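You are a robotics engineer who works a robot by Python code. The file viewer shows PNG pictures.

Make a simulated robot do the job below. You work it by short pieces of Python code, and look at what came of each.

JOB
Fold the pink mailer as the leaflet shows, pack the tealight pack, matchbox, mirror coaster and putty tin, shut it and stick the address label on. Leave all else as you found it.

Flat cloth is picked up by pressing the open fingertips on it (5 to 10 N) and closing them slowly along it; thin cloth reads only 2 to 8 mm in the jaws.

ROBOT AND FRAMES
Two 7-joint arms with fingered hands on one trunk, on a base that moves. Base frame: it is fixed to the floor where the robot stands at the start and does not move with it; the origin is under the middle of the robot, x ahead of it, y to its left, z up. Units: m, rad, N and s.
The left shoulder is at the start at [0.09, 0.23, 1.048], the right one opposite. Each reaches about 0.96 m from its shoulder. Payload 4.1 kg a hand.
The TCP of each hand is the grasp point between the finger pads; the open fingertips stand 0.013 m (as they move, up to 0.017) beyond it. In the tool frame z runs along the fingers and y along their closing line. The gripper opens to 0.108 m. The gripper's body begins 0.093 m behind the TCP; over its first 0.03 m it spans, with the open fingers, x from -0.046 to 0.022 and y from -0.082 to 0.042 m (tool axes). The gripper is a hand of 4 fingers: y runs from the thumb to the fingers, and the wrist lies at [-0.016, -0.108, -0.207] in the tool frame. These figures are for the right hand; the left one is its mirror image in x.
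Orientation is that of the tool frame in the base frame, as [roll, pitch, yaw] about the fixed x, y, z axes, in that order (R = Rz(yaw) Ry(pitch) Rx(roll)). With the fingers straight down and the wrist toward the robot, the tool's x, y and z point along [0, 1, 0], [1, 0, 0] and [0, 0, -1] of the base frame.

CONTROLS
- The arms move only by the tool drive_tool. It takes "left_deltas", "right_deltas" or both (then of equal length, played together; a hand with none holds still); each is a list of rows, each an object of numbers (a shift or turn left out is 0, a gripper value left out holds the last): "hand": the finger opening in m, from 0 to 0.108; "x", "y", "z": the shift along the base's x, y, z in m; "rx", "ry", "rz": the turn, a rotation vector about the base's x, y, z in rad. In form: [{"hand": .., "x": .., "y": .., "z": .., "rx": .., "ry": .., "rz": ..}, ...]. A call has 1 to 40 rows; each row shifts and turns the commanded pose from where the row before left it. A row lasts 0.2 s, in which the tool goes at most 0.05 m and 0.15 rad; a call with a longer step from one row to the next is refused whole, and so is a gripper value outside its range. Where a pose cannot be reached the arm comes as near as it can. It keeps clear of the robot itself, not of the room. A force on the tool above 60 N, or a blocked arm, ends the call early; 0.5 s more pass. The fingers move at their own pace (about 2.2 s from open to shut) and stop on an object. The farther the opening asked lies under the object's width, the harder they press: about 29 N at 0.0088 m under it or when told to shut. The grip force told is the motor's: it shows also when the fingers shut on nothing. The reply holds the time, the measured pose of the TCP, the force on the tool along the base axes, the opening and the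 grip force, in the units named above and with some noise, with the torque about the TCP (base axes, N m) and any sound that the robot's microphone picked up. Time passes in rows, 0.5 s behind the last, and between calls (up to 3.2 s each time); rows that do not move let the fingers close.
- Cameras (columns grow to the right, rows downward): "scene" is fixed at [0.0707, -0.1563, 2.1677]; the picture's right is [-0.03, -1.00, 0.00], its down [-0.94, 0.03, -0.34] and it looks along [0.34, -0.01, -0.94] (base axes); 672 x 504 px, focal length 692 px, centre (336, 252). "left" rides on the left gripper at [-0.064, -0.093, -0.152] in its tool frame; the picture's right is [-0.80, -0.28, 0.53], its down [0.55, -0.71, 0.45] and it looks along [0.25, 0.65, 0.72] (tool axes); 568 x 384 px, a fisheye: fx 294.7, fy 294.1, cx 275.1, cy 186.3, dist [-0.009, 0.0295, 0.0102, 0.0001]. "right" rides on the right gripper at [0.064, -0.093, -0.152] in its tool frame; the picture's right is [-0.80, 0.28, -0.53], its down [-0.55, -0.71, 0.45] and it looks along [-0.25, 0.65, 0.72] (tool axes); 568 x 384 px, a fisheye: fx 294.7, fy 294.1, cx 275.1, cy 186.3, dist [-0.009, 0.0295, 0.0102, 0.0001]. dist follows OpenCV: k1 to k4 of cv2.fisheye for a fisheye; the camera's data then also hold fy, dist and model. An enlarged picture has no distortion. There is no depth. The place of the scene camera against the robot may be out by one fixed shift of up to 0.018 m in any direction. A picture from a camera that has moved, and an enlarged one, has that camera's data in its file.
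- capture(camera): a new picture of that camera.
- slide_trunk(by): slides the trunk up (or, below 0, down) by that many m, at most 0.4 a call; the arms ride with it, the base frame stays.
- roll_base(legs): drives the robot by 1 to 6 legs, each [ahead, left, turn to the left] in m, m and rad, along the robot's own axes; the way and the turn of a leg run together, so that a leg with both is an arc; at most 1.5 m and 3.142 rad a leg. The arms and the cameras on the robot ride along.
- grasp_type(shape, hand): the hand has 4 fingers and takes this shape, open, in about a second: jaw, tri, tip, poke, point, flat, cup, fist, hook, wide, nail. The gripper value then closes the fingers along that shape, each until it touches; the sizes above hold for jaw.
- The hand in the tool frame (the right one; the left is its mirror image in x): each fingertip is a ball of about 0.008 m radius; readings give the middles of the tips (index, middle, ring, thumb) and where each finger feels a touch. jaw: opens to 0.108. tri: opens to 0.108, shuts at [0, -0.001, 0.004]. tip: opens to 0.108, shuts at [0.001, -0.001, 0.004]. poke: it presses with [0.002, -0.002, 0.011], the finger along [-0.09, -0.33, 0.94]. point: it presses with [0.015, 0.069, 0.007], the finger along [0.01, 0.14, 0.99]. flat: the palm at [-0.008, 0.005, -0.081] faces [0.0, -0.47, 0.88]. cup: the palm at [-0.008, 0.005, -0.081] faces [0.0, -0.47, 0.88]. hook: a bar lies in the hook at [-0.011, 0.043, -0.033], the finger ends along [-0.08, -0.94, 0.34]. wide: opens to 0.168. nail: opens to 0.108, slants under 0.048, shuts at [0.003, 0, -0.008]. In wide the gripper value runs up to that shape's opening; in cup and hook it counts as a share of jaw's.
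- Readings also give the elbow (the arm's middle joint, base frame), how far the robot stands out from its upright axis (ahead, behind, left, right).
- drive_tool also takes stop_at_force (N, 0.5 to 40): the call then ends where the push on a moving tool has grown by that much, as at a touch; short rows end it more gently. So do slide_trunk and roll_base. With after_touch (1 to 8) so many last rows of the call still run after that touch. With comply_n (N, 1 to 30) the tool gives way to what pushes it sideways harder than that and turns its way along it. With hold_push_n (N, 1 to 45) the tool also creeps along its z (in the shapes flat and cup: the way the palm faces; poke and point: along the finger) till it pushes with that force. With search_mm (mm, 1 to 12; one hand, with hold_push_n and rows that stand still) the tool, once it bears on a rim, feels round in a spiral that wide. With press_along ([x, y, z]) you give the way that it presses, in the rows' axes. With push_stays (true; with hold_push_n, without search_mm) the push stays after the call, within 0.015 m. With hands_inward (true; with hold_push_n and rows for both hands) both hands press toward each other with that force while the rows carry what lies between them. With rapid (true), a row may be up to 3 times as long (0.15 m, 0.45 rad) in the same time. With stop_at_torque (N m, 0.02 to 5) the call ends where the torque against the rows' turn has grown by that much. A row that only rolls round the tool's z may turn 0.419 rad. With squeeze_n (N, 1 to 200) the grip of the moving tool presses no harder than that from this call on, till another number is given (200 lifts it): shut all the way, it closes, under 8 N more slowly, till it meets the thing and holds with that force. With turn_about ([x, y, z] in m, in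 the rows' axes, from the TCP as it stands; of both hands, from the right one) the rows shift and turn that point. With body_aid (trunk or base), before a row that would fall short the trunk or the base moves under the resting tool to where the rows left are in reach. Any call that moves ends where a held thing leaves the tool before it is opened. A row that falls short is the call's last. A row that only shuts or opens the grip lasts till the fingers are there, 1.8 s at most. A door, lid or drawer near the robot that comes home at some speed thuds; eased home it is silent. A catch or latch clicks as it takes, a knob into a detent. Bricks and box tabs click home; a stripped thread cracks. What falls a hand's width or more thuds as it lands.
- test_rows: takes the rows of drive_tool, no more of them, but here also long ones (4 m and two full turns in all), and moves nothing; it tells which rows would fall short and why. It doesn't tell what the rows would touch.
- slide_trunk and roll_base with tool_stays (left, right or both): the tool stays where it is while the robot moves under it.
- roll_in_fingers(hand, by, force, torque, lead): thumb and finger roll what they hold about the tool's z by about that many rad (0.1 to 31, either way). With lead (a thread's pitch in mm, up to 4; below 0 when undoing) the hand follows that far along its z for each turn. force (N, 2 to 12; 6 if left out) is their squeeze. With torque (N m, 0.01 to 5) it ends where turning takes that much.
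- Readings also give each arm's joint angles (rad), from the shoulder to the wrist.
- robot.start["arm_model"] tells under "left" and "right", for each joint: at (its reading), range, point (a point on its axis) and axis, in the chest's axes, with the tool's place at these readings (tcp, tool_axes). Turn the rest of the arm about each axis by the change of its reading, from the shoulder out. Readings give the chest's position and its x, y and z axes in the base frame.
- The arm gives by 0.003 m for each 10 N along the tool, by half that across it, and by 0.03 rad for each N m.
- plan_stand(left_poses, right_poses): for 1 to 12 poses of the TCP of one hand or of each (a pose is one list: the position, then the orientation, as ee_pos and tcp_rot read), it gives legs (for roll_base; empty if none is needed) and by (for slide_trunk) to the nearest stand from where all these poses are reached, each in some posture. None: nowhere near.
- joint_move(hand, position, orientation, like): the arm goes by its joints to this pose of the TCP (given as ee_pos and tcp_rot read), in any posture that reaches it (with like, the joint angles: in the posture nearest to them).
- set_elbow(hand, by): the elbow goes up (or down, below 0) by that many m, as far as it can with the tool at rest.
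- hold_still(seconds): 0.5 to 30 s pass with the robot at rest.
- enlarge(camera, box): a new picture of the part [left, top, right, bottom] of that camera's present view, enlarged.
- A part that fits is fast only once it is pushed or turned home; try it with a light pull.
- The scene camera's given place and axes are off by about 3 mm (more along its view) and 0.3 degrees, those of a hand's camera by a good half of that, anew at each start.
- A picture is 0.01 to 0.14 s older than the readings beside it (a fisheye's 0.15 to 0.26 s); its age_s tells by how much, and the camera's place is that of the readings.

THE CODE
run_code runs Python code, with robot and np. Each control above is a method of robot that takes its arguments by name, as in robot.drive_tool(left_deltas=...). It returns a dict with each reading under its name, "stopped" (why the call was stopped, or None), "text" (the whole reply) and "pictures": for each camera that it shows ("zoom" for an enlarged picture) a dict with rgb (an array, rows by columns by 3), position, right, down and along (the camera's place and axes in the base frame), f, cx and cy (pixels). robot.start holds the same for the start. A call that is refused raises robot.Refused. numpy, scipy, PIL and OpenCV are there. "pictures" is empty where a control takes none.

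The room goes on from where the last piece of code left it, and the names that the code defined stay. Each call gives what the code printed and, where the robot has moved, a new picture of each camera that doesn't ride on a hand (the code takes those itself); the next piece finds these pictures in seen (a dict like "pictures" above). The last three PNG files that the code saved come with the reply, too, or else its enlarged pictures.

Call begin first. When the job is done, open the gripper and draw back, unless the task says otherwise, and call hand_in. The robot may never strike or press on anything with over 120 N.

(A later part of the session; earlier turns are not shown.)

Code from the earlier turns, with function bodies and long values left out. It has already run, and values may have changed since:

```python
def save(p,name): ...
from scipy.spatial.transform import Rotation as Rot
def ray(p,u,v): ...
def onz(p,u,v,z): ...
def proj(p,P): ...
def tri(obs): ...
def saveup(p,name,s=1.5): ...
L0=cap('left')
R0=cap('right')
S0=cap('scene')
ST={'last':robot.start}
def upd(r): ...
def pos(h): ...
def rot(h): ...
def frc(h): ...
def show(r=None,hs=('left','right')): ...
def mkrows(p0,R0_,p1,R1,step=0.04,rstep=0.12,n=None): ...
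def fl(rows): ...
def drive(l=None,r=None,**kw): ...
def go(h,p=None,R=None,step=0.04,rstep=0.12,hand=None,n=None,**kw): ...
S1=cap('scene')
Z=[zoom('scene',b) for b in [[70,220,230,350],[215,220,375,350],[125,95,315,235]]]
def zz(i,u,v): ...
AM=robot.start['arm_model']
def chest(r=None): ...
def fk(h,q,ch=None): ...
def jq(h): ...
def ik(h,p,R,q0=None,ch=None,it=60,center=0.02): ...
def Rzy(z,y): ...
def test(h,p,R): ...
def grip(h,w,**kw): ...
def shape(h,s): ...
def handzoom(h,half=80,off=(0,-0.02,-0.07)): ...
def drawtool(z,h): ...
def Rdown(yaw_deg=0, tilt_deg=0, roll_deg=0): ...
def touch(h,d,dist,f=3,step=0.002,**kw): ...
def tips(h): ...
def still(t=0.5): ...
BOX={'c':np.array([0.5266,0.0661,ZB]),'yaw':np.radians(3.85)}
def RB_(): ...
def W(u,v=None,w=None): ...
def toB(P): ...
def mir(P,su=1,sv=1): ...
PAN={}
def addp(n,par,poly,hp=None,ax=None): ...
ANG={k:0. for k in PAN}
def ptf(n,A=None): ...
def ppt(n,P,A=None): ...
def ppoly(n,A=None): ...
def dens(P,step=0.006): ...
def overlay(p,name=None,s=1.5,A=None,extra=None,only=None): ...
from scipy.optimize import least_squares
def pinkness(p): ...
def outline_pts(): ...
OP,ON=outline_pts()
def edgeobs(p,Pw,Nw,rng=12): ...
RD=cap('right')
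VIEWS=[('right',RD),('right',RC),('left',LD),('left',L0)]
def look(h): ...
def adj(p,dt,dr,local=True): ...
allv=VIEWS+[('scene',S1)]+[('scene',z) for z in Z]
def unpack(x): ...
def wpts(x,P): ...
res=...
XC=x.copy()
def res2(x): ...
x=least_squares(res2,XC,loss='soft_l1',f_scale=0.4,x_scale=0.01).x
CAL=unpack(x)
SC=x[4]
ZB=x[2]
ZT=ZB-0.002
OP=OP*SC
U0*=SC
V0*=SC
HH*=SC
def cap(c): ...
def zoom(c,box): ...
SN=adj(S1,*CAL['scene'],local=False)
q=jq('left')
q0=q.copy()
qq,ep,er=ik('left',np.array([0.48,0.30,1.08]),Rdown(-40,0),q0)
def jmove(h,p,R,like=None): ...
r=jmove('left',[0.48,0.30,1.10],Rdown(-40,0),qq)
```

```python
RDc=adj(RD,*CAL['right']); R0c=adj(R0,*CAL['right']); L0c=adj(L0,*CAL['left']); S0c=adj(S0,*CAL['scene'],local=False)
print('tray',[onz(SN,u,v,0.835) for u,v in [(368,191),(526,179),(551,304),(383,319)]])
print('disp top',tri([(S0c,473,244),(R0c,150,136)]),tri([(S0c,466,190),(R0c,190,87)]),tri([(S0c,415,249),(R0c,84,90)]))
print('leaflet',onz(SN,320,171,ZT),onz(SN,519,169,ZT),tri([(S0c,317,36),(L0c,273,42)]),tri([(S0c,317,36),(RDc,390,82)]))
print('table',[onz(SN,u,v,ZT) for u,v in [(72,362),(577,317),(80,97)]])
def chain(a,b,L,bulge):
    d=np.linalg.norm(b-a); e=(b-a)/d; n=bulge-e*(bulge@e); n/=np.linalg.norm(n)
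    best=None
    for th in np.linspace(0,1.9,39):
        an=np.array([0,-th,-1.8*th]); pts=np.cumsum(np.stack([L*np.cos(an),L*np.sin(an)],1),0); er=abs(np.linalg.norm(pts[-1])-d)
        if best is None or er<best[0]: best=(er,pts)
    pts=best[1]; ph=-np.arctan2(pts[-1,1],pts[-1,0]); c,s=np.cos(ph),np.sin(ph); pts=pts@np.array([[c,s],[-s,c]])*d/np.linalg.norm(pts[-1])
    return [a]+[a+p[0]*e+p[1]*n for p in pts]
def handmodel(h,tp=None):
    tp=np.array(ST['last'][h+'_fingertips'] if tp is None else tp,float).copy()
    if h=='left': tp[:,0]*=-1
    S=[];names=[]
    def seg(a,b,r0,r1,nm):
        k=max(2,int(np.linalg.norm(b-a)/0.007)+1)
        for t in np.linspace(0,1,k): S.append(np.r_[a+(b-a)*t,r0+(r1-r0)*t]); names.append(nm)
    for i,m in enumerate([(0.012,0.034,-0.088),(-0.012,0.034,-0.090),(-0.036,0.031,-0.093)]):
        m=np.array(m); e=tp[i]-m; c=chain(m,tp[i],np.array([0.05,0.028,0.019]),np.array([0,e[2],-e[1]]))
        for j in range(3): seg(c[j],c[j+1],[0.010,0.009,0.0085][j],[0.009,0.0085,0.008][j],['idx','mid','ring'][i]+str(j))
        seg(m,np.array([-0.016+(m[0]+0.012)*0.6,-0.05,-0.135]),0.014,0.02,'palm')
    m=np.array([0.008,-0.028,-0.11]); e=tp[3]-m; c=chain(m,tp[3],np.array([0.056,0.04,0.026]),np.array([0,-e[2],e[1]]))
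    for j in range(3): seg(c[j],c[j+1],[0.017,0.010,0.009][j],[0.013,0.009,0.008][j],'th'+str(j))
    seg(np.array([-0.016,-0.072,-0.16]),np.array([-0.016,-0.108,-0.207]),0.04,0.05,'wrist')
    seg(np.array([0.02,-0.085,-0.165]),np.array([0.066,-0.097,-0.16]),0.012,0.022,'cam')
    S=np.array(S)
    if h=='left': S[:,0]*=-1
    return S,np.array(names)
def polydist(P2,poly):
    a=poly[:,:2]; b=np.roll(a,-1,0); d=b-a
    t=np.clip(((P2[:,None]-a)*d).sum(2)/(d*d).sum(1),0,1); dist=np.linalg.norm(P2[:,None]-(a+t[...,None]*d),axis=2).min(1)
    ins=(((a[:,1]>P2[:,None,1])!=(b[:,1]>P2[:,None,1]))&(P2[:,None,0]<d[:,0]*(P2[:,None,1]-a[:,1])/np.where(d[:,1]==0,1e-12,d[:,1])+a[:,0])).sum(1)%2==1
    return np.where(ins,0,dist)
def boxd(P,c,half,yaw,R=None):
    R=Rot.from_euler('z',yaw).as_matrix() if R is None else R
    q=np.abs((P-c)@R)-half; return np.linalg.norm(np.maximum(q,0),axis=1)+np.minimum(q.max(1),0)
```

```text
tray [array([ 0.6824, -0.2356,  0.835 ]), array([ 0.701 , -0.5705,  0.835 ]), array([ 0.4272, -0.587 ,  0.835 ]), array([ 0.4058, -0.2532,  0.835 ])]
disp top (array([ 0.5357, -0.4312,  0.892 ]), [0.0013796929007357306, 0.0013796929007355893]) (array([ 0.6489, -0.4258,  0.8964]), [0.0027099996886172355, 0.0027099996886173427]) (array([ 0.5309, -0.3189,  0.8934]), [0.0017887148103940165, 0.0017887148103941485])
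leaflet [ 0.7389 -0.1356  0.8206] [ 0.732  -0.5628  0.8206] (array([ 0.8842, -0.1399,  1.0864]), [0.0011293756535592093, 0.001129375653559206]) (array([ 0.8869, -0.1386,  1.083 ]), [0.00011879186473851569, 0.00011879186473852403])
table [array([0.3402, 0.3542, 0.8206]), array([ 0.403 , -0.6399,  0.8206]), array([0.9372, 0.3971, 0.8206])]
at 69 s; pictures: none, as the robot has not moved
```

```python
lf_n=np.array([0.147,0,0.265]);lf_n/=np.linalg.norm(lf_n)
OBST={'tray':lambda P:boxd(P,np.array([0.554,-0.411,0.828]),np.array([0.14,0.17,0.010]),0.06),
'disp':lambda P:boxd(P,np.array([0.59,-0.372,0.86]),np.array([0.06,0.058,0.037]),0.06),
'label':lambda P:boxd(P,np.array([0.585,-0.33,0.897]),np.array([0.035,0.055,0.002]),0.06),
'leaflet':lambda P:boxd(P,np.array([0.811,-0.35,0.953]),np.array([0.003,0.214,0.152]),0,np.stack([np.cross([0,1,0],lf_n),[0,1,0],lf_n],1)),
'leafback':lambda P:boxd(P,np.array([0.84,-0.35,0.85]),np.array([0.08,0.20,0.03]),0),
'table':lambda P:boxd(P,np.array([0.671,-0.124,ZT-0.3]),np.array([0.30,0.498,0.3]),0.067),
'wall':lambda P:0.99-P[:,0]}
def hworld(h,p=None,R=None,tp=None):
    S,nm=handmodel(h,tp); p=pos(h) if p is None else p; R=rot(h) if R is None else R
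    return S[:,:3]@R.T+p,S[:,3],nm
def clear(h,p=None,R=None,tp=None,A=None,lim=0.015,other=True,hw=None):
    P,r,nm=hw or hworld(h,p,R,tp); out={}
    for k,f in OBST.items():
        d=f(P)-r; i=d.argmin()
        if d[i]<lim: out[k]=(round(float(d[i])*1000),str(nm[i]))
    PB=toB(P)
    for n in PAN:
        Rn,t=ptf(n,A); Q=(PB-t)@Rn; d=np.hypot(polydist(Q[:,:2],PAN[n]['poly']),Q[:,2]+0.001)-r-0.001; i=d.argmin()
        if d[i]<lim: out[n]=(round(float(d[i])*1000),str(nm[i]))
    if other:
        o='left' if h=='right' else 'right'; P2,r2,nm2=hworld(o); D=np.linalg.norm(P[:,None]-P2,axis=2)-r[:,None]-r2; i,j=np.unravel_index(D.argmin(),D.shape)
        if D[i,j]<0.04: out['other']=(round(float(D[i,j])*1000),str(nm[i]),str(nm2[j]))
    return out
def Rb(yaw=0,tilt=0,roll=0): return Rdown(yaw+np.degrees(BOX['yaw']),tilt,roll)
r=shape('left','tip'); print(r['left_fingertips'],r['left_grip_width'])
r=go('left',W(0.015,0.0,0.10),Rb(-90,-1)); show(r,['left']); print(jq('left'))
r=go('left',W(0.015,0.0,0.025),Rb(-90,-1)); print(toB(tips('left')))
r=touch('left',[0,0,-1],0.025,f=3,step=0.001); show(r,['left']); print(toB(tips('left')))
r=still(); print(r['text']); print(toB(tips('left')))
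```

```text
[[-0.0004, 0.0612, 0.0039], [0.0099, -0.0029, -0.0491], [0.0264, -0.008, -0.0549], [0.0071, -0.0615, 0.0019]] 0.1004
t 71.9 stopped: None
  left p [0.5399, 0.0715, 0.922] rpy [-3.121, 0.003, 0.063] F [-0.9, -0.6, 0.3] w 0.1003 gf 0.1
[ 1.307  0.695 -1.133  1.546  1.735 -1.059 -0.496]
[[ 0.0134 -0.0607  0.0185]
 [ 0.0238  0.0038  0.074 ]
 [ 0.041   0.0071  0.0823]
 [ 0.0215  0.0619  0.0228]]
t 77.0 stopped: stopped in row 18 (left hand): the force on the tool changed by as much as was asked; the commanded pose now lies on the row's line, as far along as the tool got
  left p [0.5373, 0.0709, 0.8321] rpy [-3.127, 0.0, 0.064] F [-0.3, -0.3, 1.2] w 0.0995 gf 0.2
  > left_touch: [[0.0006, 0.0611, 0.0084], -, -, -]
[[ 0.0134 -0.0604  0.0047]
 [ 0.0236  0.0044  0.06  ]
 [ 0.0409  0.0077  0.0683]
 [ 0.0214  0.0622  0.0085]]
time_s: 77.7
left_ee_pos: [0.5369, 0.0694, 0.8341]
left_tcp_rot: [-3.13, 0.001, 0.062]
left_contact_force: [-0.6, -2.0, 4.8]
left_mean force: [-0.29, -1.32, 2.49]
left_wrist_torque: [-0.23, -0.03, -0.02]
left_grip_width: 0.0998
left_finger_force: 0.0
left_shape: tip
left_fingertips: [[-0.0005, 0.0567, 0.0041], [0.0096, -0.0044, -0.0504], [0.0268, -0.0079, -0.0587], [0.0071, -0.0615, 0.0019]]
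left_touch: [[-0.0012, 0.0607, 0.0106], -, -, -]
left_joint angles: [1.196, 0.635, -1.185, 1.487, 1.658, -0.96, -0.564]
left_elbow: [0.301, 0.4158, 1.0901]
right_ee_pos: [0.42, -0.3009, 1.0305]
right_tcp_rot: [2.882, 0.001, 2.094]
right_contact_force: [0.4, 0.5, 0.3]
right_mean force: [-0.29, -0.14, -0.15]
right_wrist_torque: [-0.02, -0.02, 0.01]
right_grip_width: 0.0
right_finger_force: 0.1
right_shape: poke
right_fingertips: [[0.0024, 0.0014, 0.0026], [-0.0098, -0.004, -0.0516], [-0.0266, -0.0078, -0.0608], [0.0061, -0.003, -0.0443]]
right_joint angles: [1.176, 1.836, -1.363, 2.346, 1.112, -0.391, 0.649]
right_elbow: [-0.0065, -0.5514, 1.2819]
trunk travel left (down, up): [-0.672, 0.268]
robot x, y, heading: [-0.1362, 0.0472, -0.002]
stands out: [0.739, 0.289, 0.436, 0.687]
chest position: [-0.1352, 0.0478, 1.1658]
chest axes: [[1.0, 0.0005, -0.0035], [-0.0005, 1.0, 0.0016], [0.0035, -0.0016, 1.0]]
[[ 0.0127 -0.0574  0.0068]
 [ 0.0232  0.003   0.062 ]
 [ 0.0404  0.0063  0.0703]
 [ 0.021   0.0607  0.0103]]
at 78 s; pictures: scene
```

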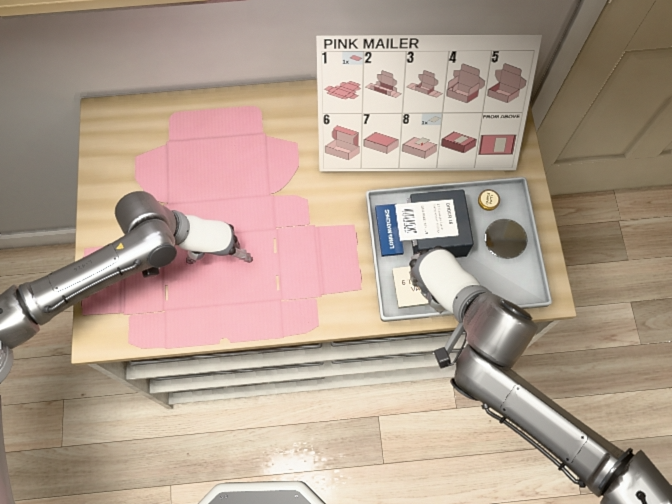

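```python
r=go('left',W(0.015,0.0,0.014),Rb(-90,1),n=2); print(toB(tips('left'))[[0,3]])
r=touch('left',[0,0,-1],0.01,f=4,step=0.0005); show(r,['left'])
r=drive(l=[{'z':-0.0005}]*2+[{'z':0}]*3); show(r,['left']); print(r['left_mean force'],toB(tips('left'))[[0,3]])
```

```text
[[ 0.0135 -0.0485  0.0074]
 [ 0.0208  0.0606  0.0098]]
t 83.7 stopped: stopped in row 12 (left hand): the force on the tool changed by as much as was asked; the commanded pose now lies on the row's line, as far along as the tool got
  left p [0.538, 0.0712, 0.8324] rpy [3.132, 0.001, 0.074] F [0.3, 1.2, 3.2] w 0.1007 gf 0.2
  > left_touch: [[0.0002, 0.0606, 0.0101], -, -, [0.006, -0.0646, 0.0089]]
t 85.2 stopped: None
  left p [0.5379, 0.0711, 0.8323] rpy [3.135, 0.002, 0.073] F [-0.8, -0.3, 3.5] w 0.0967 gf 0.1
  > left_touch: [[-0.0009, 0.0609, 0.0098], -, -, [0.005, -0.064, 0.0088]]
[-0.32, 0.16, 4.47] [[ 0.0145 -0.0601  0.0064]
 [ 0.022   0.0596  0.0071]]
at 85 s; pictures: scene
```

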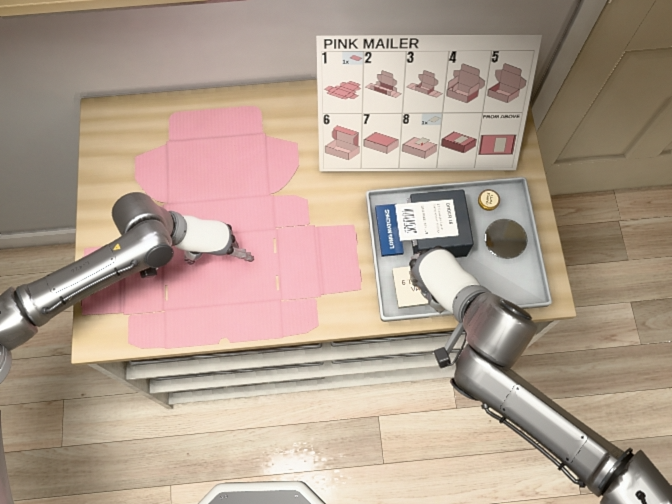

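```python
d=RB_()@np.array([-0.035,0.035,0]); n=12
r=drive(l=[dict(x=d[0]/n,y=d[1]/n)]*n+[{'z':0}]*2,hold_push_n=4); show(r,['left'])
def fitflat(p,mask=None,rngs=(14,6,4)):
    x=np.r_[BOX['c'][:2],BOX['yaw']]; P=OP if mask is None else OP[mask]; N=ON if mask is None else ON[mask]
    f=lambda x,P:P@Rot.from_euler('z',x[2]).as_matrix().T+np.r_[x[:2],ZB]
    for g in rngs:
        o=edgeobs(p,f(x,P),N@RB_().T,rng=g); I=np.array([a[0] for a in o]);Q=np.array([a[1] for a in o]);Nn=np.array([a[2] for a in o])
        s=least_squares(lambda x:((proj(p,f(x,P[I]))-Q)*Nn).sum(1),x,loss='soft_l1',f_scale=0.7,x_scale=0.01); x=s.x
    print('fit',x,len(I),np.median(np.abs(s.fun))); BOX['c'][:2]=x[:2]; BOX['yaw']=x[2]
BOX['c']+=d
S=cap('scene'); fitflat(S)
def scn(name='a.png',half=(170,128),c=None,ov=True,s=1.5,**kw):
    c=proj(SN,W(0.04,0,0.03) if c is None else c)[0]; x0=max(0,c[0]-half[0]); y0=max(0,c[1]-half[1])
    z=zoom('scene',[x0,y0,x0+2*half[0],y0+2*half[1]])
    overlay(z,name,s,**kw) if ov else saveup(z,name,s)
    return z
z=scn()
```

```text
t 90.2 stopped: None
  left p [0.5008, 0.1023, 0.8327] rpy [3.134, 0.001, 0.071] F [0.4, -1.4, 3.9] w 0.0952 gf 0.0
  > left_touch: [-, -, -, [0.0036, -0.0633, 0.0099]]
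fit [0.5196 0.0619 0.1432] 40 0.4351314605086487
at 91 s; pictures: scene, a.png
```

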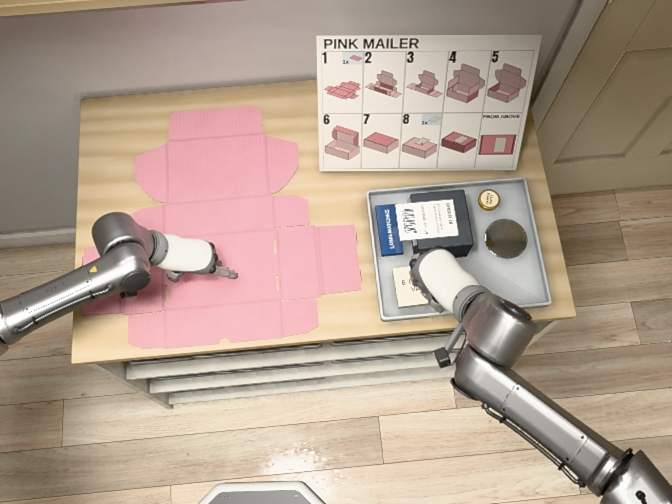

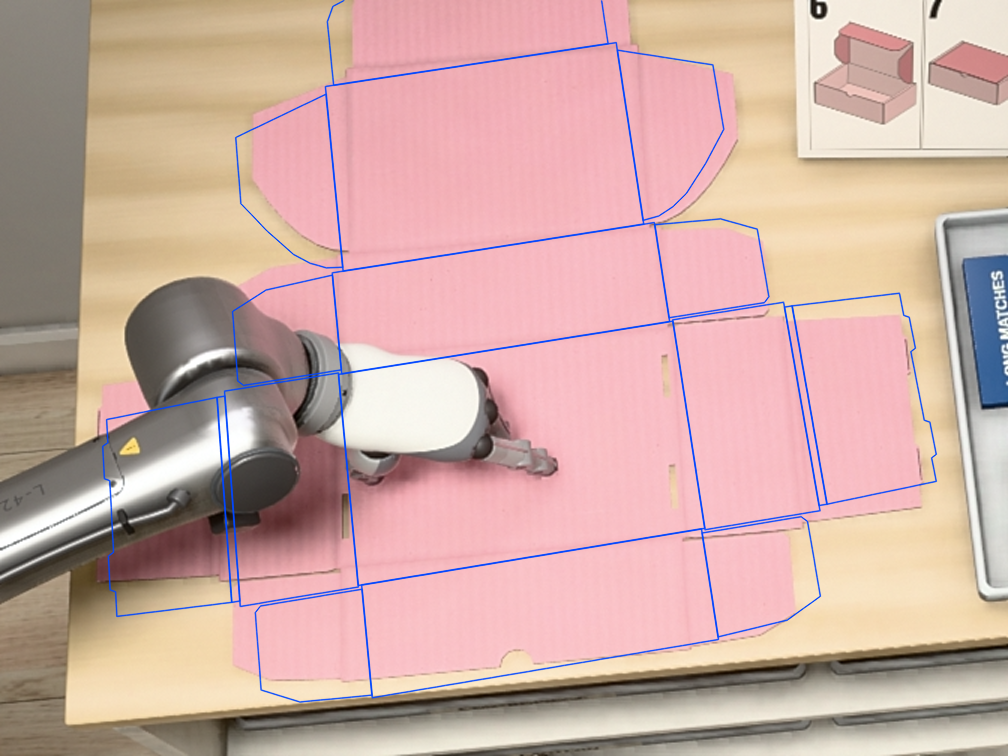

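```python
BOX['c'][:2]=[0.5234,0.0692]; BOX['yaw']=0.0677
r=go('left',pos('left')+[0,0,0.04]); r=shape('left','poke'); print(r['left_fingertips'])
TIP={'left':np.array([-0.0026,0.001,0.003]),'right':np.array([0.0026,0.001,0.003])}
def tipgo(h,P,R=None,tip=None,**kw):
    R=rot(h) if R is None else R; tip=TIP[h] if tip is None else tip
    return go(h,np.array(P)-R@tip,R,**kw)
Rh=Rb(-60,30)
print(clear('left',W(0.065,0,0.0065)-Rh@TIP['left'],Rh))
r=tipgo('left',W(0.065,0,0.02),Rh)
r=touch('left',[0,0,-1],0.02,f=3,step=0.001); show(r,['left']); print(toB(tips('left'))[0])
d=RB_()@np.array([-0.015,0.015,0]); n=6
r=drive(l=[{'z':0}]*3+[dict(x=d[0]/n,y=d[1]/n)]*n,hold_push_n=4,press_along=[0,0,-1]); show(r,['left']); print(toB(tips('left'))[0])
z=scn()
```

```text
[[0.0031, 0.0411, 0.0066], [0.0097, -0.0033, -0.0481], [0.0268, -0.0079, -0.0543], [-0.0091, 0.0291, -0.0127]]
{}
t 101.3 stopped: stopped in row 17 (left hand): the force on the tool changed by as much as was asked; the commanded pose now lies on the row's line, as far along as the tool got
  left p [0.589, 0.0767, 0.8321] rpy [2.62, -0.003, 0.591] F [0.5, -0.1, 2.0] w 0.0 gf 0.1
  > left_touch: [[-0.0024, -0.0016, 0.0092], -, -, -]
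[ 0.0655 -0.0002  0.0073]
t 103.6 stopped: None
  left p [0.5751, 0.0902, 0.8311] rpy [2.617, -0.004, 0.591] F [0.1, -0.5, 3.5] w 0.0 gf 0.0
  > left_touch: [[-0.0022, 0.0, 0.0093], -, -, -]
[0.054  0.0124 0.0065]
at 104 s; pictures: scene, a.png
```

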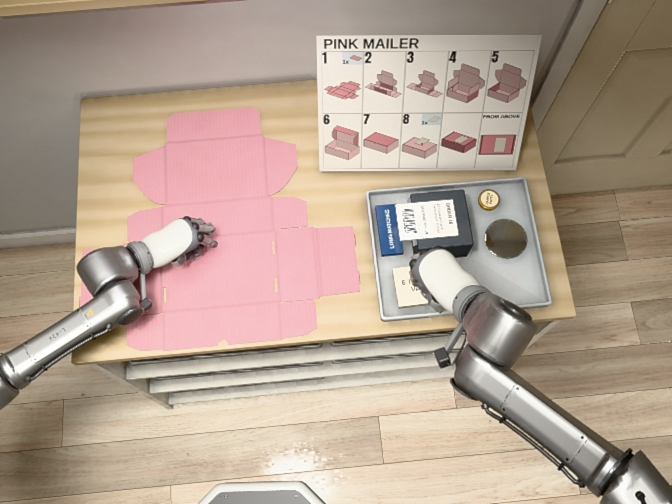

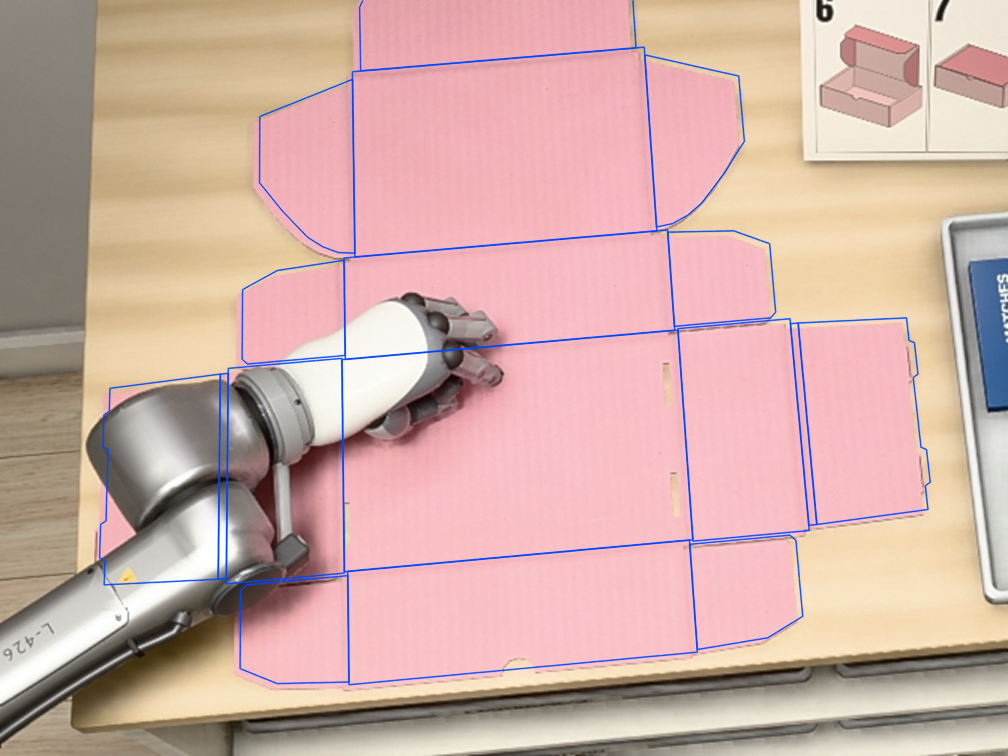

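```python
fitflat(cap('scene'),rngs=(6,4)); c0=BOX['c'].copy()
d=RB_()@np.array([-0.02,0.02,0]); n=8
r=drive(l=[{'z':0}]*4+[dict(x=d[0]/n,y=d[1]/n)]*n,hold_push_n=9,press_along=[0,0,-1]); show(r,['left']); print(toB(tips('left'))[0])
BOX['c']+=d*0.7; fitflat(cap('scene'),rngs=(10,6,4)); print(BOX['c']-c0)
z=scn()
```

```text
fit [0.5202 0.0734 0.069 ] 324 0.22374129444573415
t 106.4 stopped: None
  left p [0.5526, 0.108, 0.8314] rpy [2.611, -0.005, 0.594] F [2.9, -1.8, 11.5] w 0.0 gf 0.0
  > left_touch: [[-0.0044, -0.0002, 0.0089], -, -, -]
[0.0333 0.0306 0.0047]
fit [0.5131 0.0793 0.0675] 323 0.24904362676800698
[-0.0071  0.0059  0.    ]
at 106 s; pictures: scene, a.png
```

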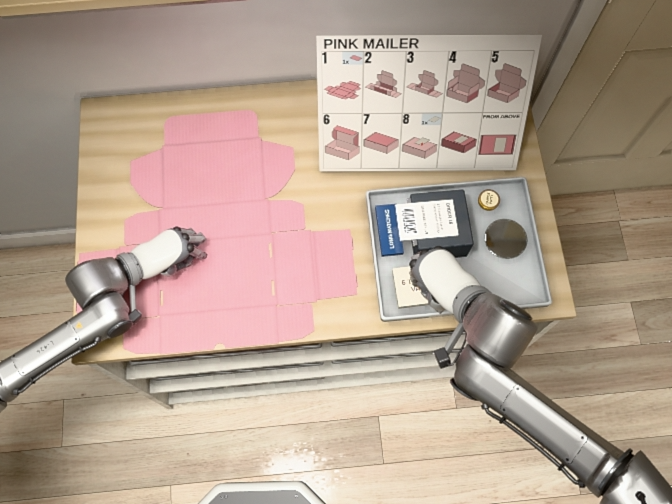

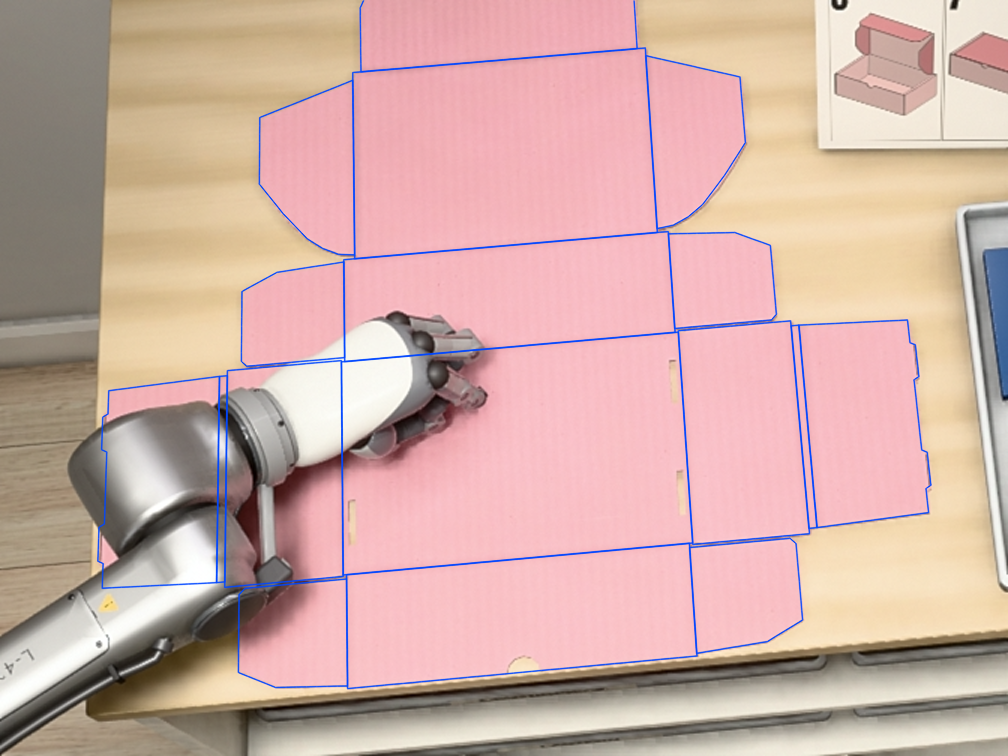

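```python
r=go('left',pos('left')+[0,0,0.015]); c0=BOX['c'].copy()
r=tipgo('left',W(0.11,-0.035,0.015),Rh)
r=touch('left',[0,0,-1],0.015,f=3,step=0.001)
d=RB_()@np.array([-0.075,0.07,0]); n=24
r=drive(l=[{'z':0}]*4+[dict(x=d[0]/n,y=d[1]/n)]*n,hold_push_n=8,press_along=[0,0,-1]); show(r,['left']); print(toB(tips('left'))[0])
BOX['c']+=d*0.33; fitflat(cap('scene'),rngs=(12,6,4)); print(BOX['c']-c0)
z=scn()
```

```text
t 116.8 stopped: None
  left p [0.5464, 0.1179, 0.8306] rpy [2.609, -0.002, 0.593] F [3.5, -2.6, 9.7] w 0.0 gf 0.0
  > left_touch: [[-0.0029, -0.0036, 0.0069], -, -, -]
[0.034  0.0351 0.0047]
fit [0.4859 0.0997 0.0568] 317 0.2543517557242486
[-0.0272  0.0203  0.    ]
at 117 s; pictures: scene, a.png
```

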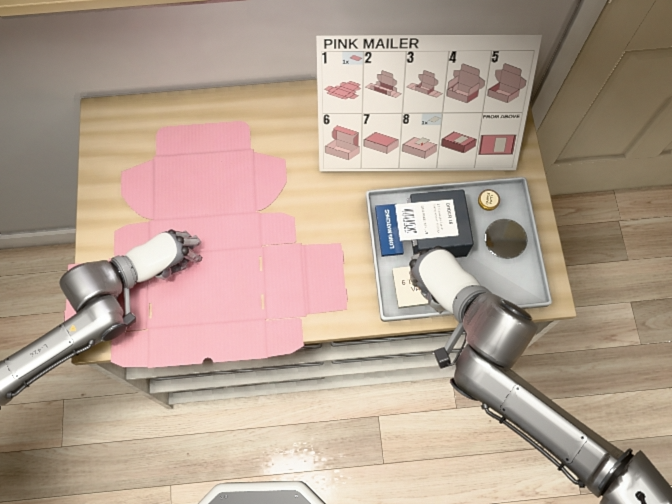

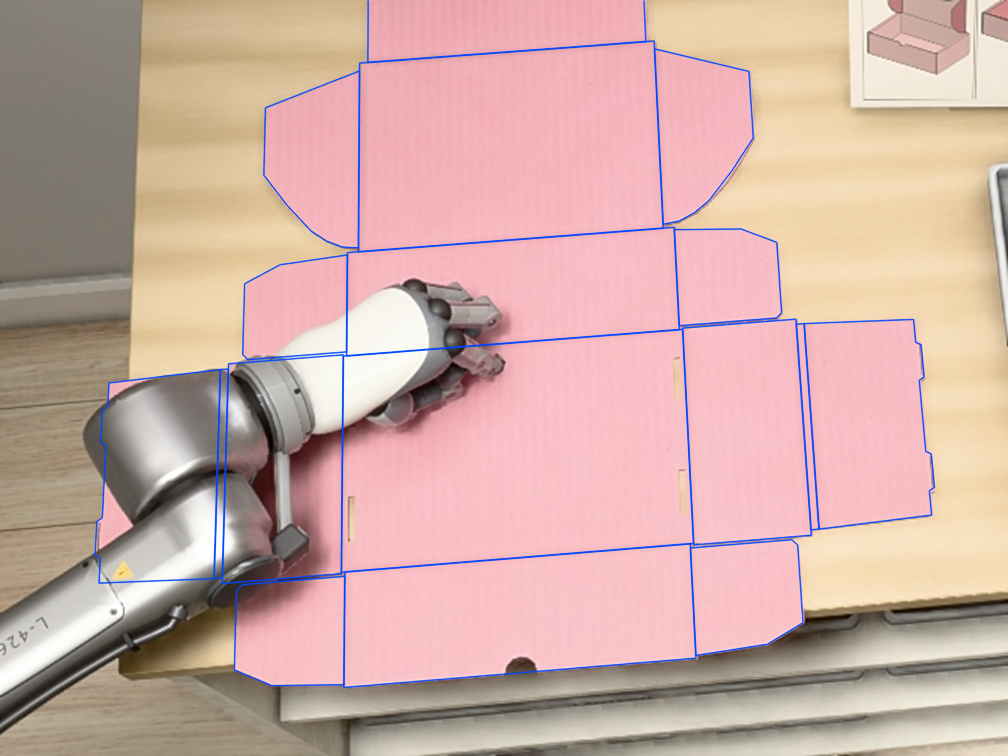

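```python
r=go('left',pos('left')+[0,0,0.04]); r=shape('left','tip'); r=grip('left',0.1); 
def hold(h,P,R,f=8,tip=None,above=0.012):
    tip=np.zeros(3) if tip is None else tip
    r=go(h,np.array(P)+[0,0,above]-R@tip,R); r=go(h,np.array(P)+[0,0,above-0.006]-R@tip,R)
    r=touch(h,[0,0,-1],0.015,f=2.5,step=0.001)
    r=drive(**{h[0]:[{'z':0}]*5},hold_push_n=f,press_along=[0,0,-1],push_stays=True); show(r,[h]); return r
r=hold('left',W(0.02,0,0.010),Rb(-90,1)); print(toB(tips('left'))[[0,3]])
FD=np.array([0,-0.33,0.944])
def Rfing(f,dorsal,fd=FD):
    # orientation with the poke finger along f (box axes) and its back toward 'dorsal'
    R=Rzy(RB_()@np.array(f,float),RB_()@np.array(dorsal,float)); return R@Rzy(fd,[0,1,0]).T
def dirv(az,el): az,el=np.radians([az,el]); return np.array([np.cos(el)*np.cos(az),np.cos(el)*np.sin(az),np.sin(el)])
def setA(**k): A=dict(ANG); A.update(k); return A
def check(h,poses,As=None,lim=0.008,tp=None,every=1,q0=None):
    q=jq(h) if q0 is None else q0
    for i,(p,R) in enumerate(poses):
        q,ep,er=ik(h,p,R,q)
        if i%every==0 or i==len(poses)-1:
            rg=np.array(AM[h]['range']); mg=np.minimum(q-rg[:,0],rg[:,1]-q)
            print(i,'' if ep<0.002 and er<0.02 else 'IKFAIL %.3f %.2f'%(ep,er),'mg%.2f@%d'%(mg.min(),mg.argmin()+1),clear(h,p,R,tp,None if As is None else As[i],lim))
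def path(h,poses,step=0.04,rstep=0.12,**kw):
    rows=[];p0,R0_=pos(h),rot(h)
    for p,R in poses: rows+=mkrows(p0,R0_,p,R,step,rstep); p0,R0_=p,R
    for i in range(0,len(rows),40):
        res=drive(**{h[0]:rows[i:i+40]},**kw)
        if res['stopped'] or 'out of reach' in res['text']: break
    return res
RT=0.0085
poses=[];As=[]
for th in np.arange(-5,121,12.5):
    R=Rfing(dirv(20,-5-max(th,0)*0.3),[0.2,-1,0.6]); A=setA(F=th)
    poses.append((ppt('F',[-U0-0.066,-0.03,-RT],A)-R@TIP['right'],R)); As.append(A)
check('right',poses,As)
test('right',poses[0][0]+[-0.06,0,0.1],poses[0][1])
```

```text
t 125.1 stopped: None
  left p [0.5061, 0.102, 0.8358] rpy [3.131, -0.008, 0.063] F [-0.7, 0.7, 8.3] w 0.0994 gf 3.2
  > left_touch: [[-0.0008, 0.0519, 0.0121], -, -, [0.0041, -0.0607, 0.0108]]
[[ 0.0199 -0.05    0.0083]
 [ 0.0253  0.0555  0.0097]]
0 IKFAIL 0.002 0.05 mg0.03@7 {'table': (4, 'idx2'), 'F': (-5, 'idx2')}
1  mg0.06@7 {'table': (6, 'idx2'), 'F': (-3, 'idx2')}
2  mg0.18@7 {'F': (-2, 'idx2')}
3  mg0.29@7 {'F': (-1, 'idx2')}
4  mg0.41@7 {'F': (-1, 'idx2')}
5  mg0.39@2 {'F': (-1, 'idx2')}
6  mg0.36@2 {'F': (-1, 'idx2')}
7  mg0.32@2 {'F': (-1, 'idx2')}
8  mg0.28@2 {'F': (-1, 'idx2')}
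9  mg0.24@2 {'F': (-1, 'idx2')}
10  mg0.21@2 {'F': (-1, 'idx2')}
every row is in reach
at 125 s; pictures: scene
```

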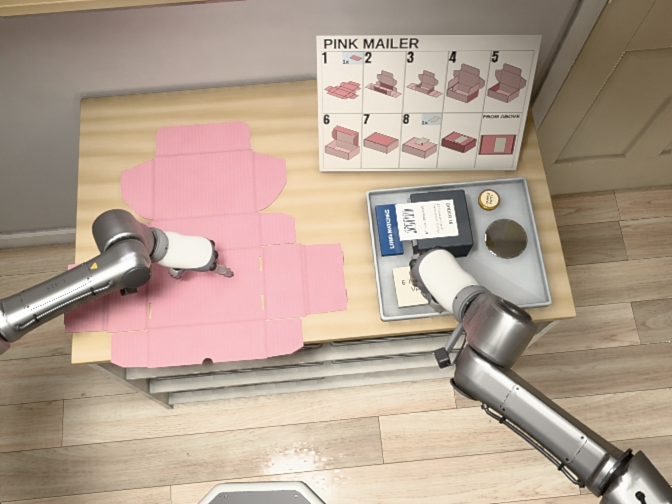

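```python
def fposes(ths):
    poses=[];As=[]
    for th in ths:
        R=Rfing(dirv(20,-3-max(th,0)*0.3),[0.2,-1,1.2]); A=setA(F=th)
        poses.append((ppt('F',[-U0-0.067,-0.03,-RT],A)-R@TIP['right'],R)); As.append(A)
    return poses,As
poses,As=fposes(np.arange(-8,121,16)); check('right',poses,As)
p0,R0_=poses[0]
r=path('right',[(p0+[-0.07,-0.06,0.16],R0_),(p0+[-0.05,0,0.0],R0_)]); show(r); print(jq('right'))
r=path('right',[poses[0]]); show(r); print(toB(tips('right'))[0])
poses,As=fposes(np.arange(0,46,5)); r=path('right',poses); show(r); print(toB(tips('right'))[0])
r=still(0.6); print(r['right_mean force'],r['left_mean force'])
ANG['F']=45
z=scn(); overlay(cap('right'),'b.png'); overlay(cap('left'),'c.png')
```

```text
0  mg0.03@7 {'table': (4, 'idx2'), 'F': (-5, 'idx2')}
1  mg0.13@7 {'table': (7, 'idx2'), 'F': (-3, 'idx2')}
2  mg0.27@7 {'F': (-1, 'idx2')}
3  mg0.40@7 {'F': (-1, 'idx2')}
4  mg0.52@7 {'F': (-1, 'idx2')}
5  mg0.56@2 {'F': (-1, 'idx2')}
6  mg0.51@2 {'F': (-1, 'idx2')}
7  mg0.46@2 {'F': (-1, 'idx2')}
8  mg0.41@2 {'F': (-1, 'idx2')}
t 129.7 stopped: None
  left p [0.5062, 0.1012, 0.8348] rpy [3.133, -0.008, 0.061] F [0.9, -2.9, 7.6] w 0.0991 gf 2.1
  right p [0.295, 0.0588, 0.8002] rpy [1.303, -0.703, 1.929] F [0.1, 0.1, -0.2] w 0.0 gf 0.0
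  > left_touch: [-, -, -, [0.0032, -0.0577, 0.012]]
[ 0.12   0.124 -1.138  1.208 -2.044 -1.728  2.932]
t 130.6 stopped: stopped in row 2 (left hand): the held thing left the tool; the commanded pose is now the measured one
  left p [0.5049, 0.1018, 0.8335] rpy [3.129, -0.008, 0.063] F [-0.1, -0.9, 4.5] w 0.1015 gf 0.0
  right p [0.3109, 0.061, 0.7997] rpy [1.301, -0.702, 1.931] F [0.0, 0.3, 0.0] w 0.0 gf 0.0
  > left_touch: [[0.0002, 0.0572, 0.0116], -, -, [0.0049, -0.0644, 0.0087]]
[-0.175  -0.0275 -0.0198]
t 133.1 stopped: None
  left p [0.5084, 0.1033, 0.8398] rpy [3.141, -0.011, 0.058] F [3.7, 0.5, 9.1] w 0.102 gf 0.0
  right p [0.3546, 0.0591, 0.8615] rpy [1.619, -0.702, 1.721] F [-4.1, 0.1, -3.6] w 0.0 gf 0.1
  > left_touch: [[0.0005, 0.0633, 0.0091], -, -, [0.0038, -0.0654, 0.009]]
  > right_touch: [[0.0068, 0.008, 0.0048], -, -, -]
[-0.1302 -0.0305  0.0414]
[-2.71, -0.3, -3.04] [4.03, 0.56, 9.66]
at 134 s; pictures: scene, a.png, b.png, c.png
```

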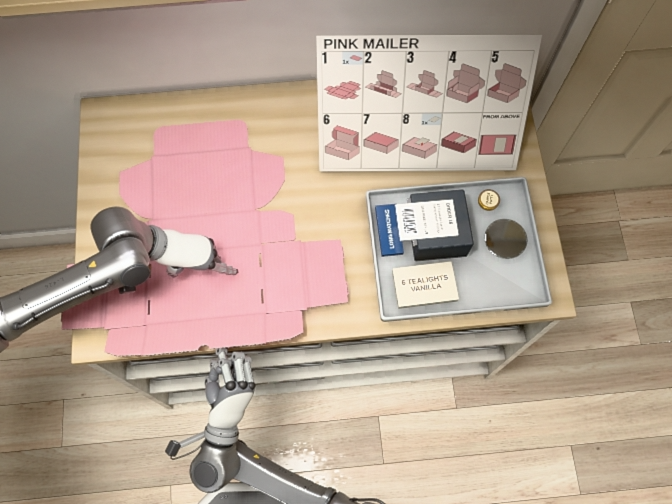

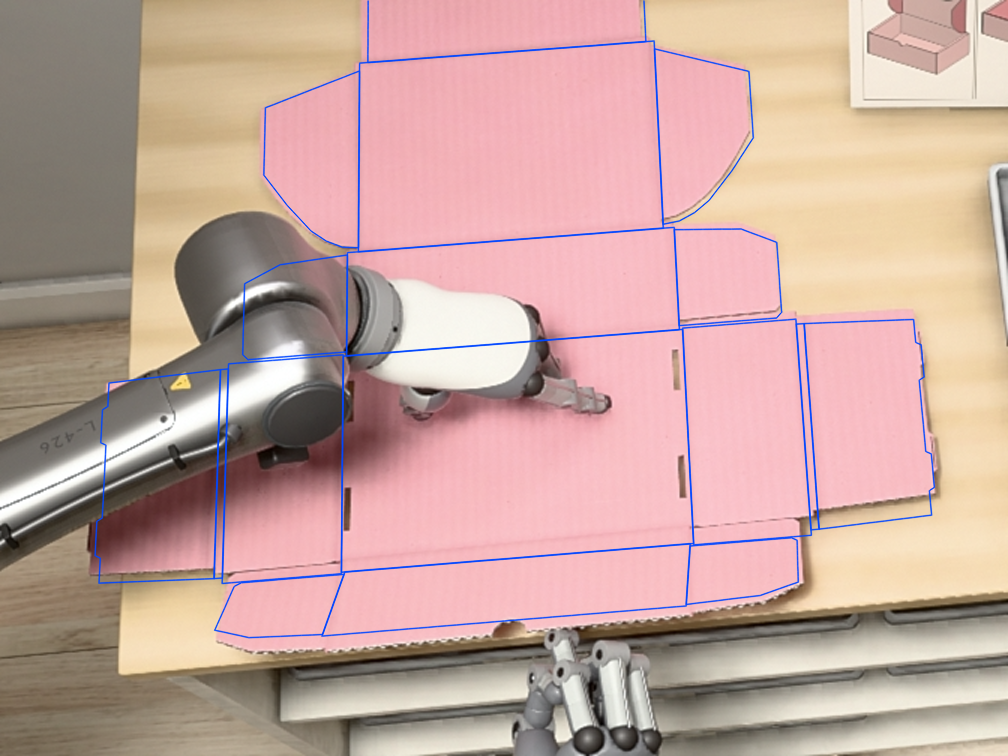

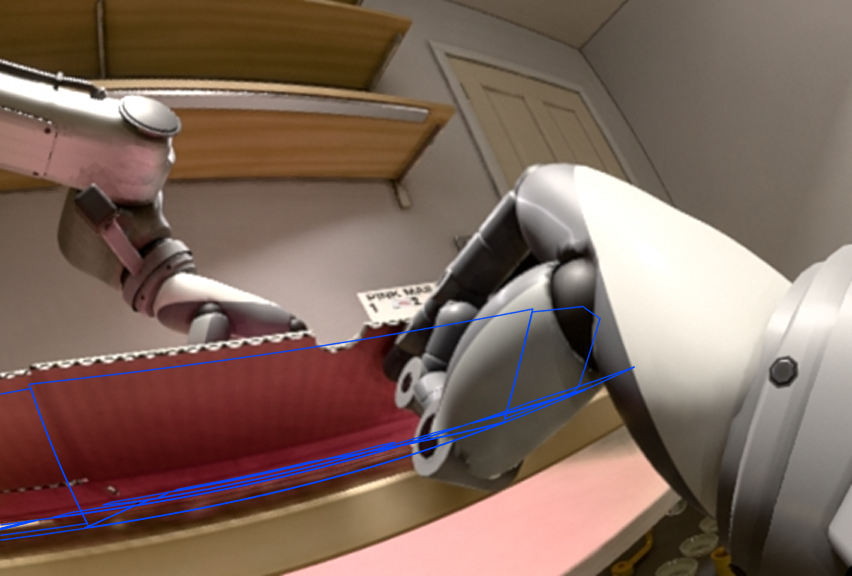

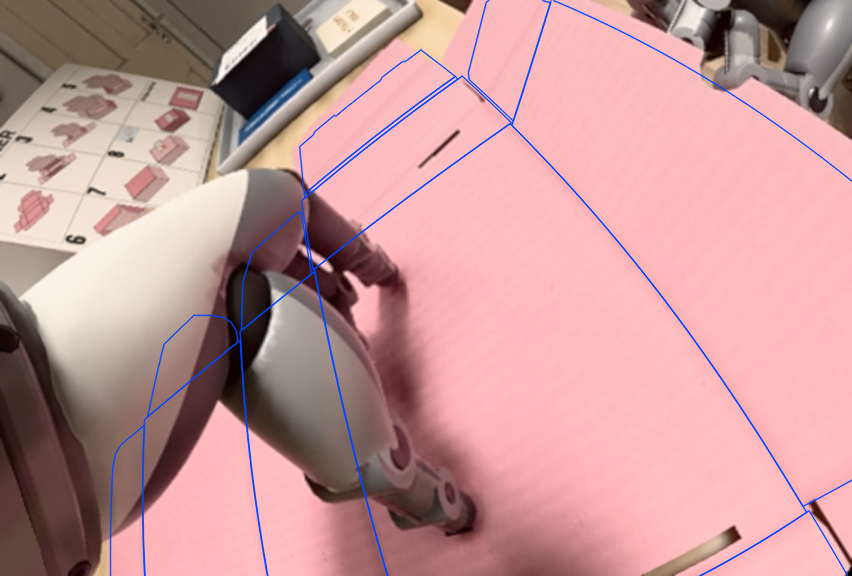

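```python
poses,As=fposes([35,25,15,5,-5]); r=path('right',[(p+[-0.004,0,0],R) for p,R in poses]); show(r)
r=go('left',pos('left')+[0,0,0.05]); r=shape('left','poke'); still(0.8)
ANG['F']=15
m=(OP[:,0]>-0.07); fitflat(cap('scene'),m,rngs=(8,5,4))
z=scn(); overlay(cap('right'),'b.png'); overlay(cap('left'),'c.png')
```

```text
t 135.2 stopped: None
  left p [0.5053, 0.1019, 0.8346] rpy [3.129, -0.006, 0.06] F [0.9, -1.3, 5.3] w 0.103 gf 0.1
  right p [0.3398, 0.0606, 0.8078] rpy [1.305, -0.701, 1.927] F [-0.2, -0.1, -0.5] w 0.0 gf 0.0
  > left_touch: [-, -, -, [0.0052, -0.0601, 0.0115]]
fit [0.488  0.0963 0.079 ] 191 0.25260812998495313
at 139 s; pictures: scene, a.png, b.png, c.png
```

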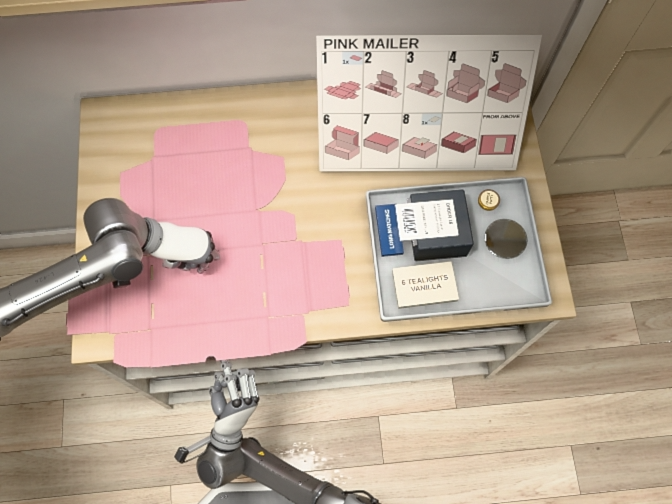

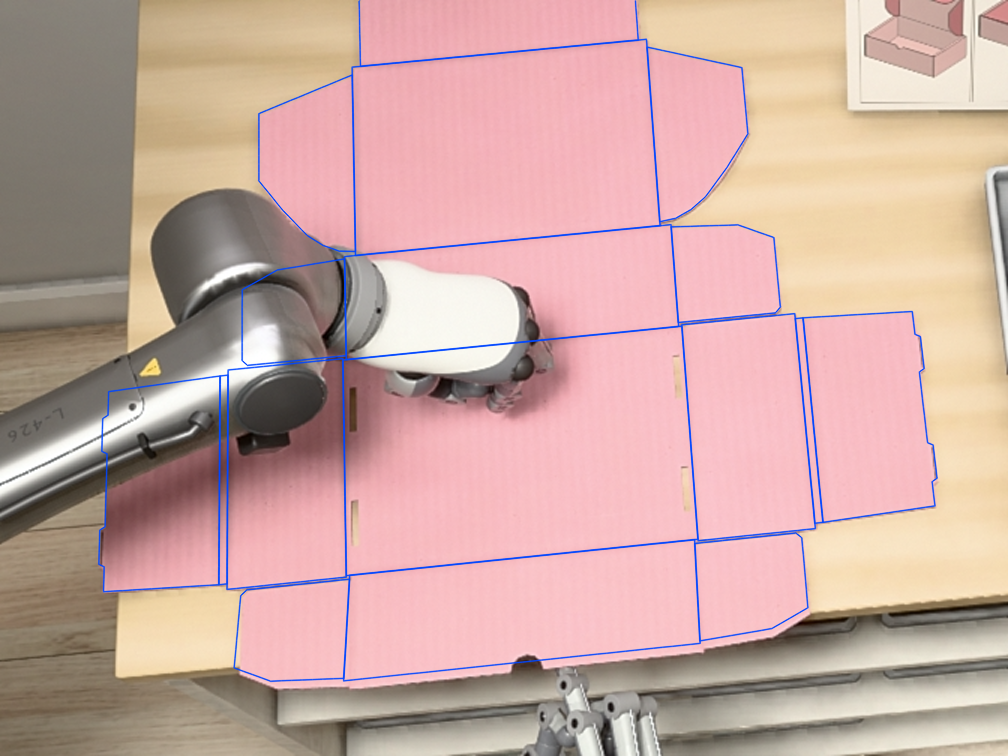

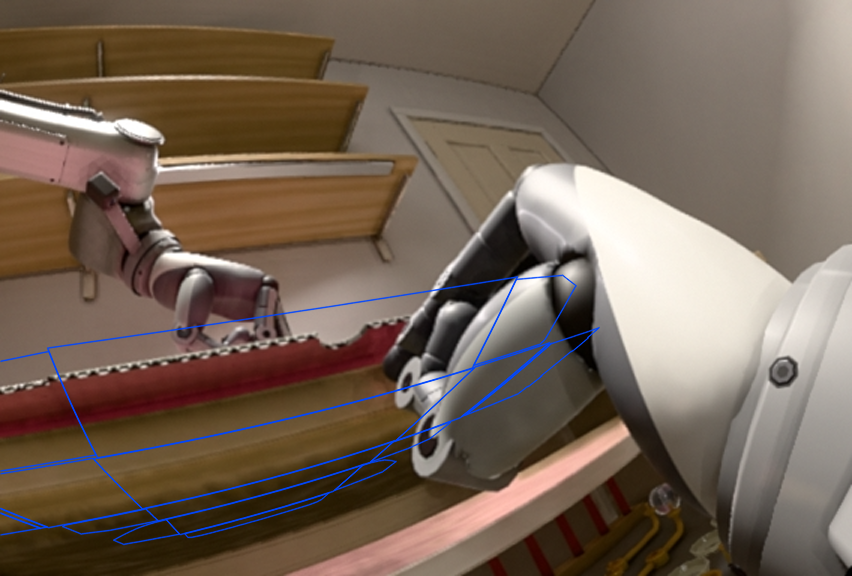

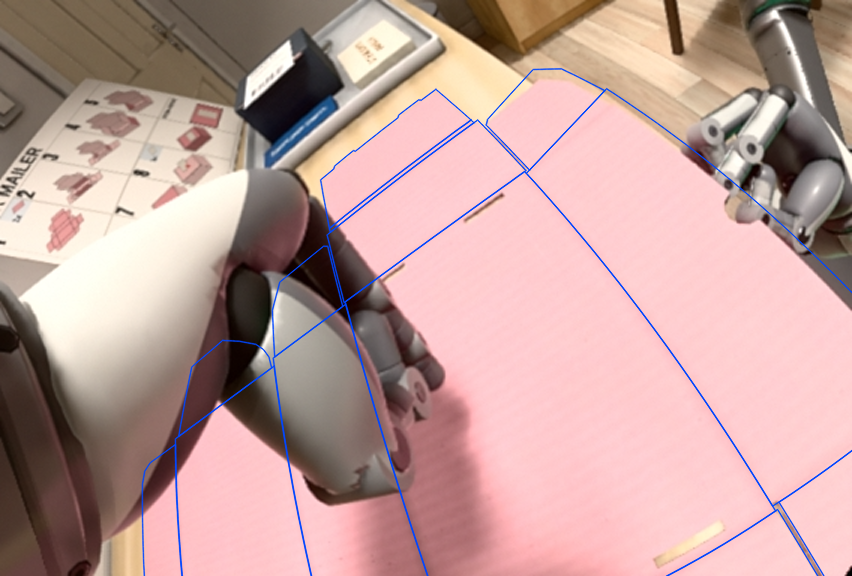

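```python
ANG['F']=0
Rh=Rb(-95,19,0)
r=hold('left',W(-0.025,-0.02,0.0065),Rh,f=18,tip=TIP['left']); print(toB(tips('left'))[0])
def fposes(ths,v=-0.028):
    poses=[];As=[]
    for th in ths:
        R=Rfing(dirv(15,3-max(th,0)*0.3),[0.2,-1,1.2]); A=setA(F=th)
        poses.append((ppt('F',[-U0-0.067,v,-RT],A)-R@TIP['right'],R)); As.append(A)
    return poses,As
for a,b in [(0,20),(25,40),(45,60),(65,80)]:
    poses,As=fposes(np.arange(a,b+1,5)); r=path('right',poses); r=still(0.5)
    t=toB(tips('right'))[0]
    print(b,r['stopped'],t,np.degrees(np.arctan2(t[2],-U0-t[0])).round(1),r['right_mean force'],r['left_mean force'],toB(tips('left'))[0])
    if toB(tips('left'))[0][2]>0.011: break
ANG['F']=b
z=scn(); overlay(cap('right'),'b.png'); overlay(cap('left'),'c.png')
```

```text
t 144.7 stopped: None
  left p [0.4688, 0.0786, 0.8312] rpy [2.805, 0.006, -0.007] F [-2.0, 0.9, 18.9] w 0.0 gf 0.1
  > left_touch: [[-0.0048, 0.0036, 0.0106], -, -, -]
[-0.0227 -0.0166  0.0062]
20 None [-0.1434 -0.0248  0.0116] 9.9 [-1.06, 0.72, -4.17] [-1.28, 1.96, 18.24] [-0.0241 -0.0188  0.0072]
40 None [-0.1343 -0.0276  0.0356] 31.8 [-2.45, 1.4, -4.05] [-1.1, 1.28, 17.33] [-0.0242 -0.0172  0.006 ]
60 None [-0.1168 -0.0307  0.056 ] 54.6 [-2.25, -0.53, -2.13] [-0.94, 5.36, 17.01] [-0.0227 -0.0184  0.0062]
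80 None [-0.0962 -0.031   0.0654] 73.6 [-2.6, 0.05, -1.08] [1.47, 4.04, 16.82] [-0.023  -0.022   0.0055]
at 152 s; pictures: scene, a.png, b.png, c.png
```

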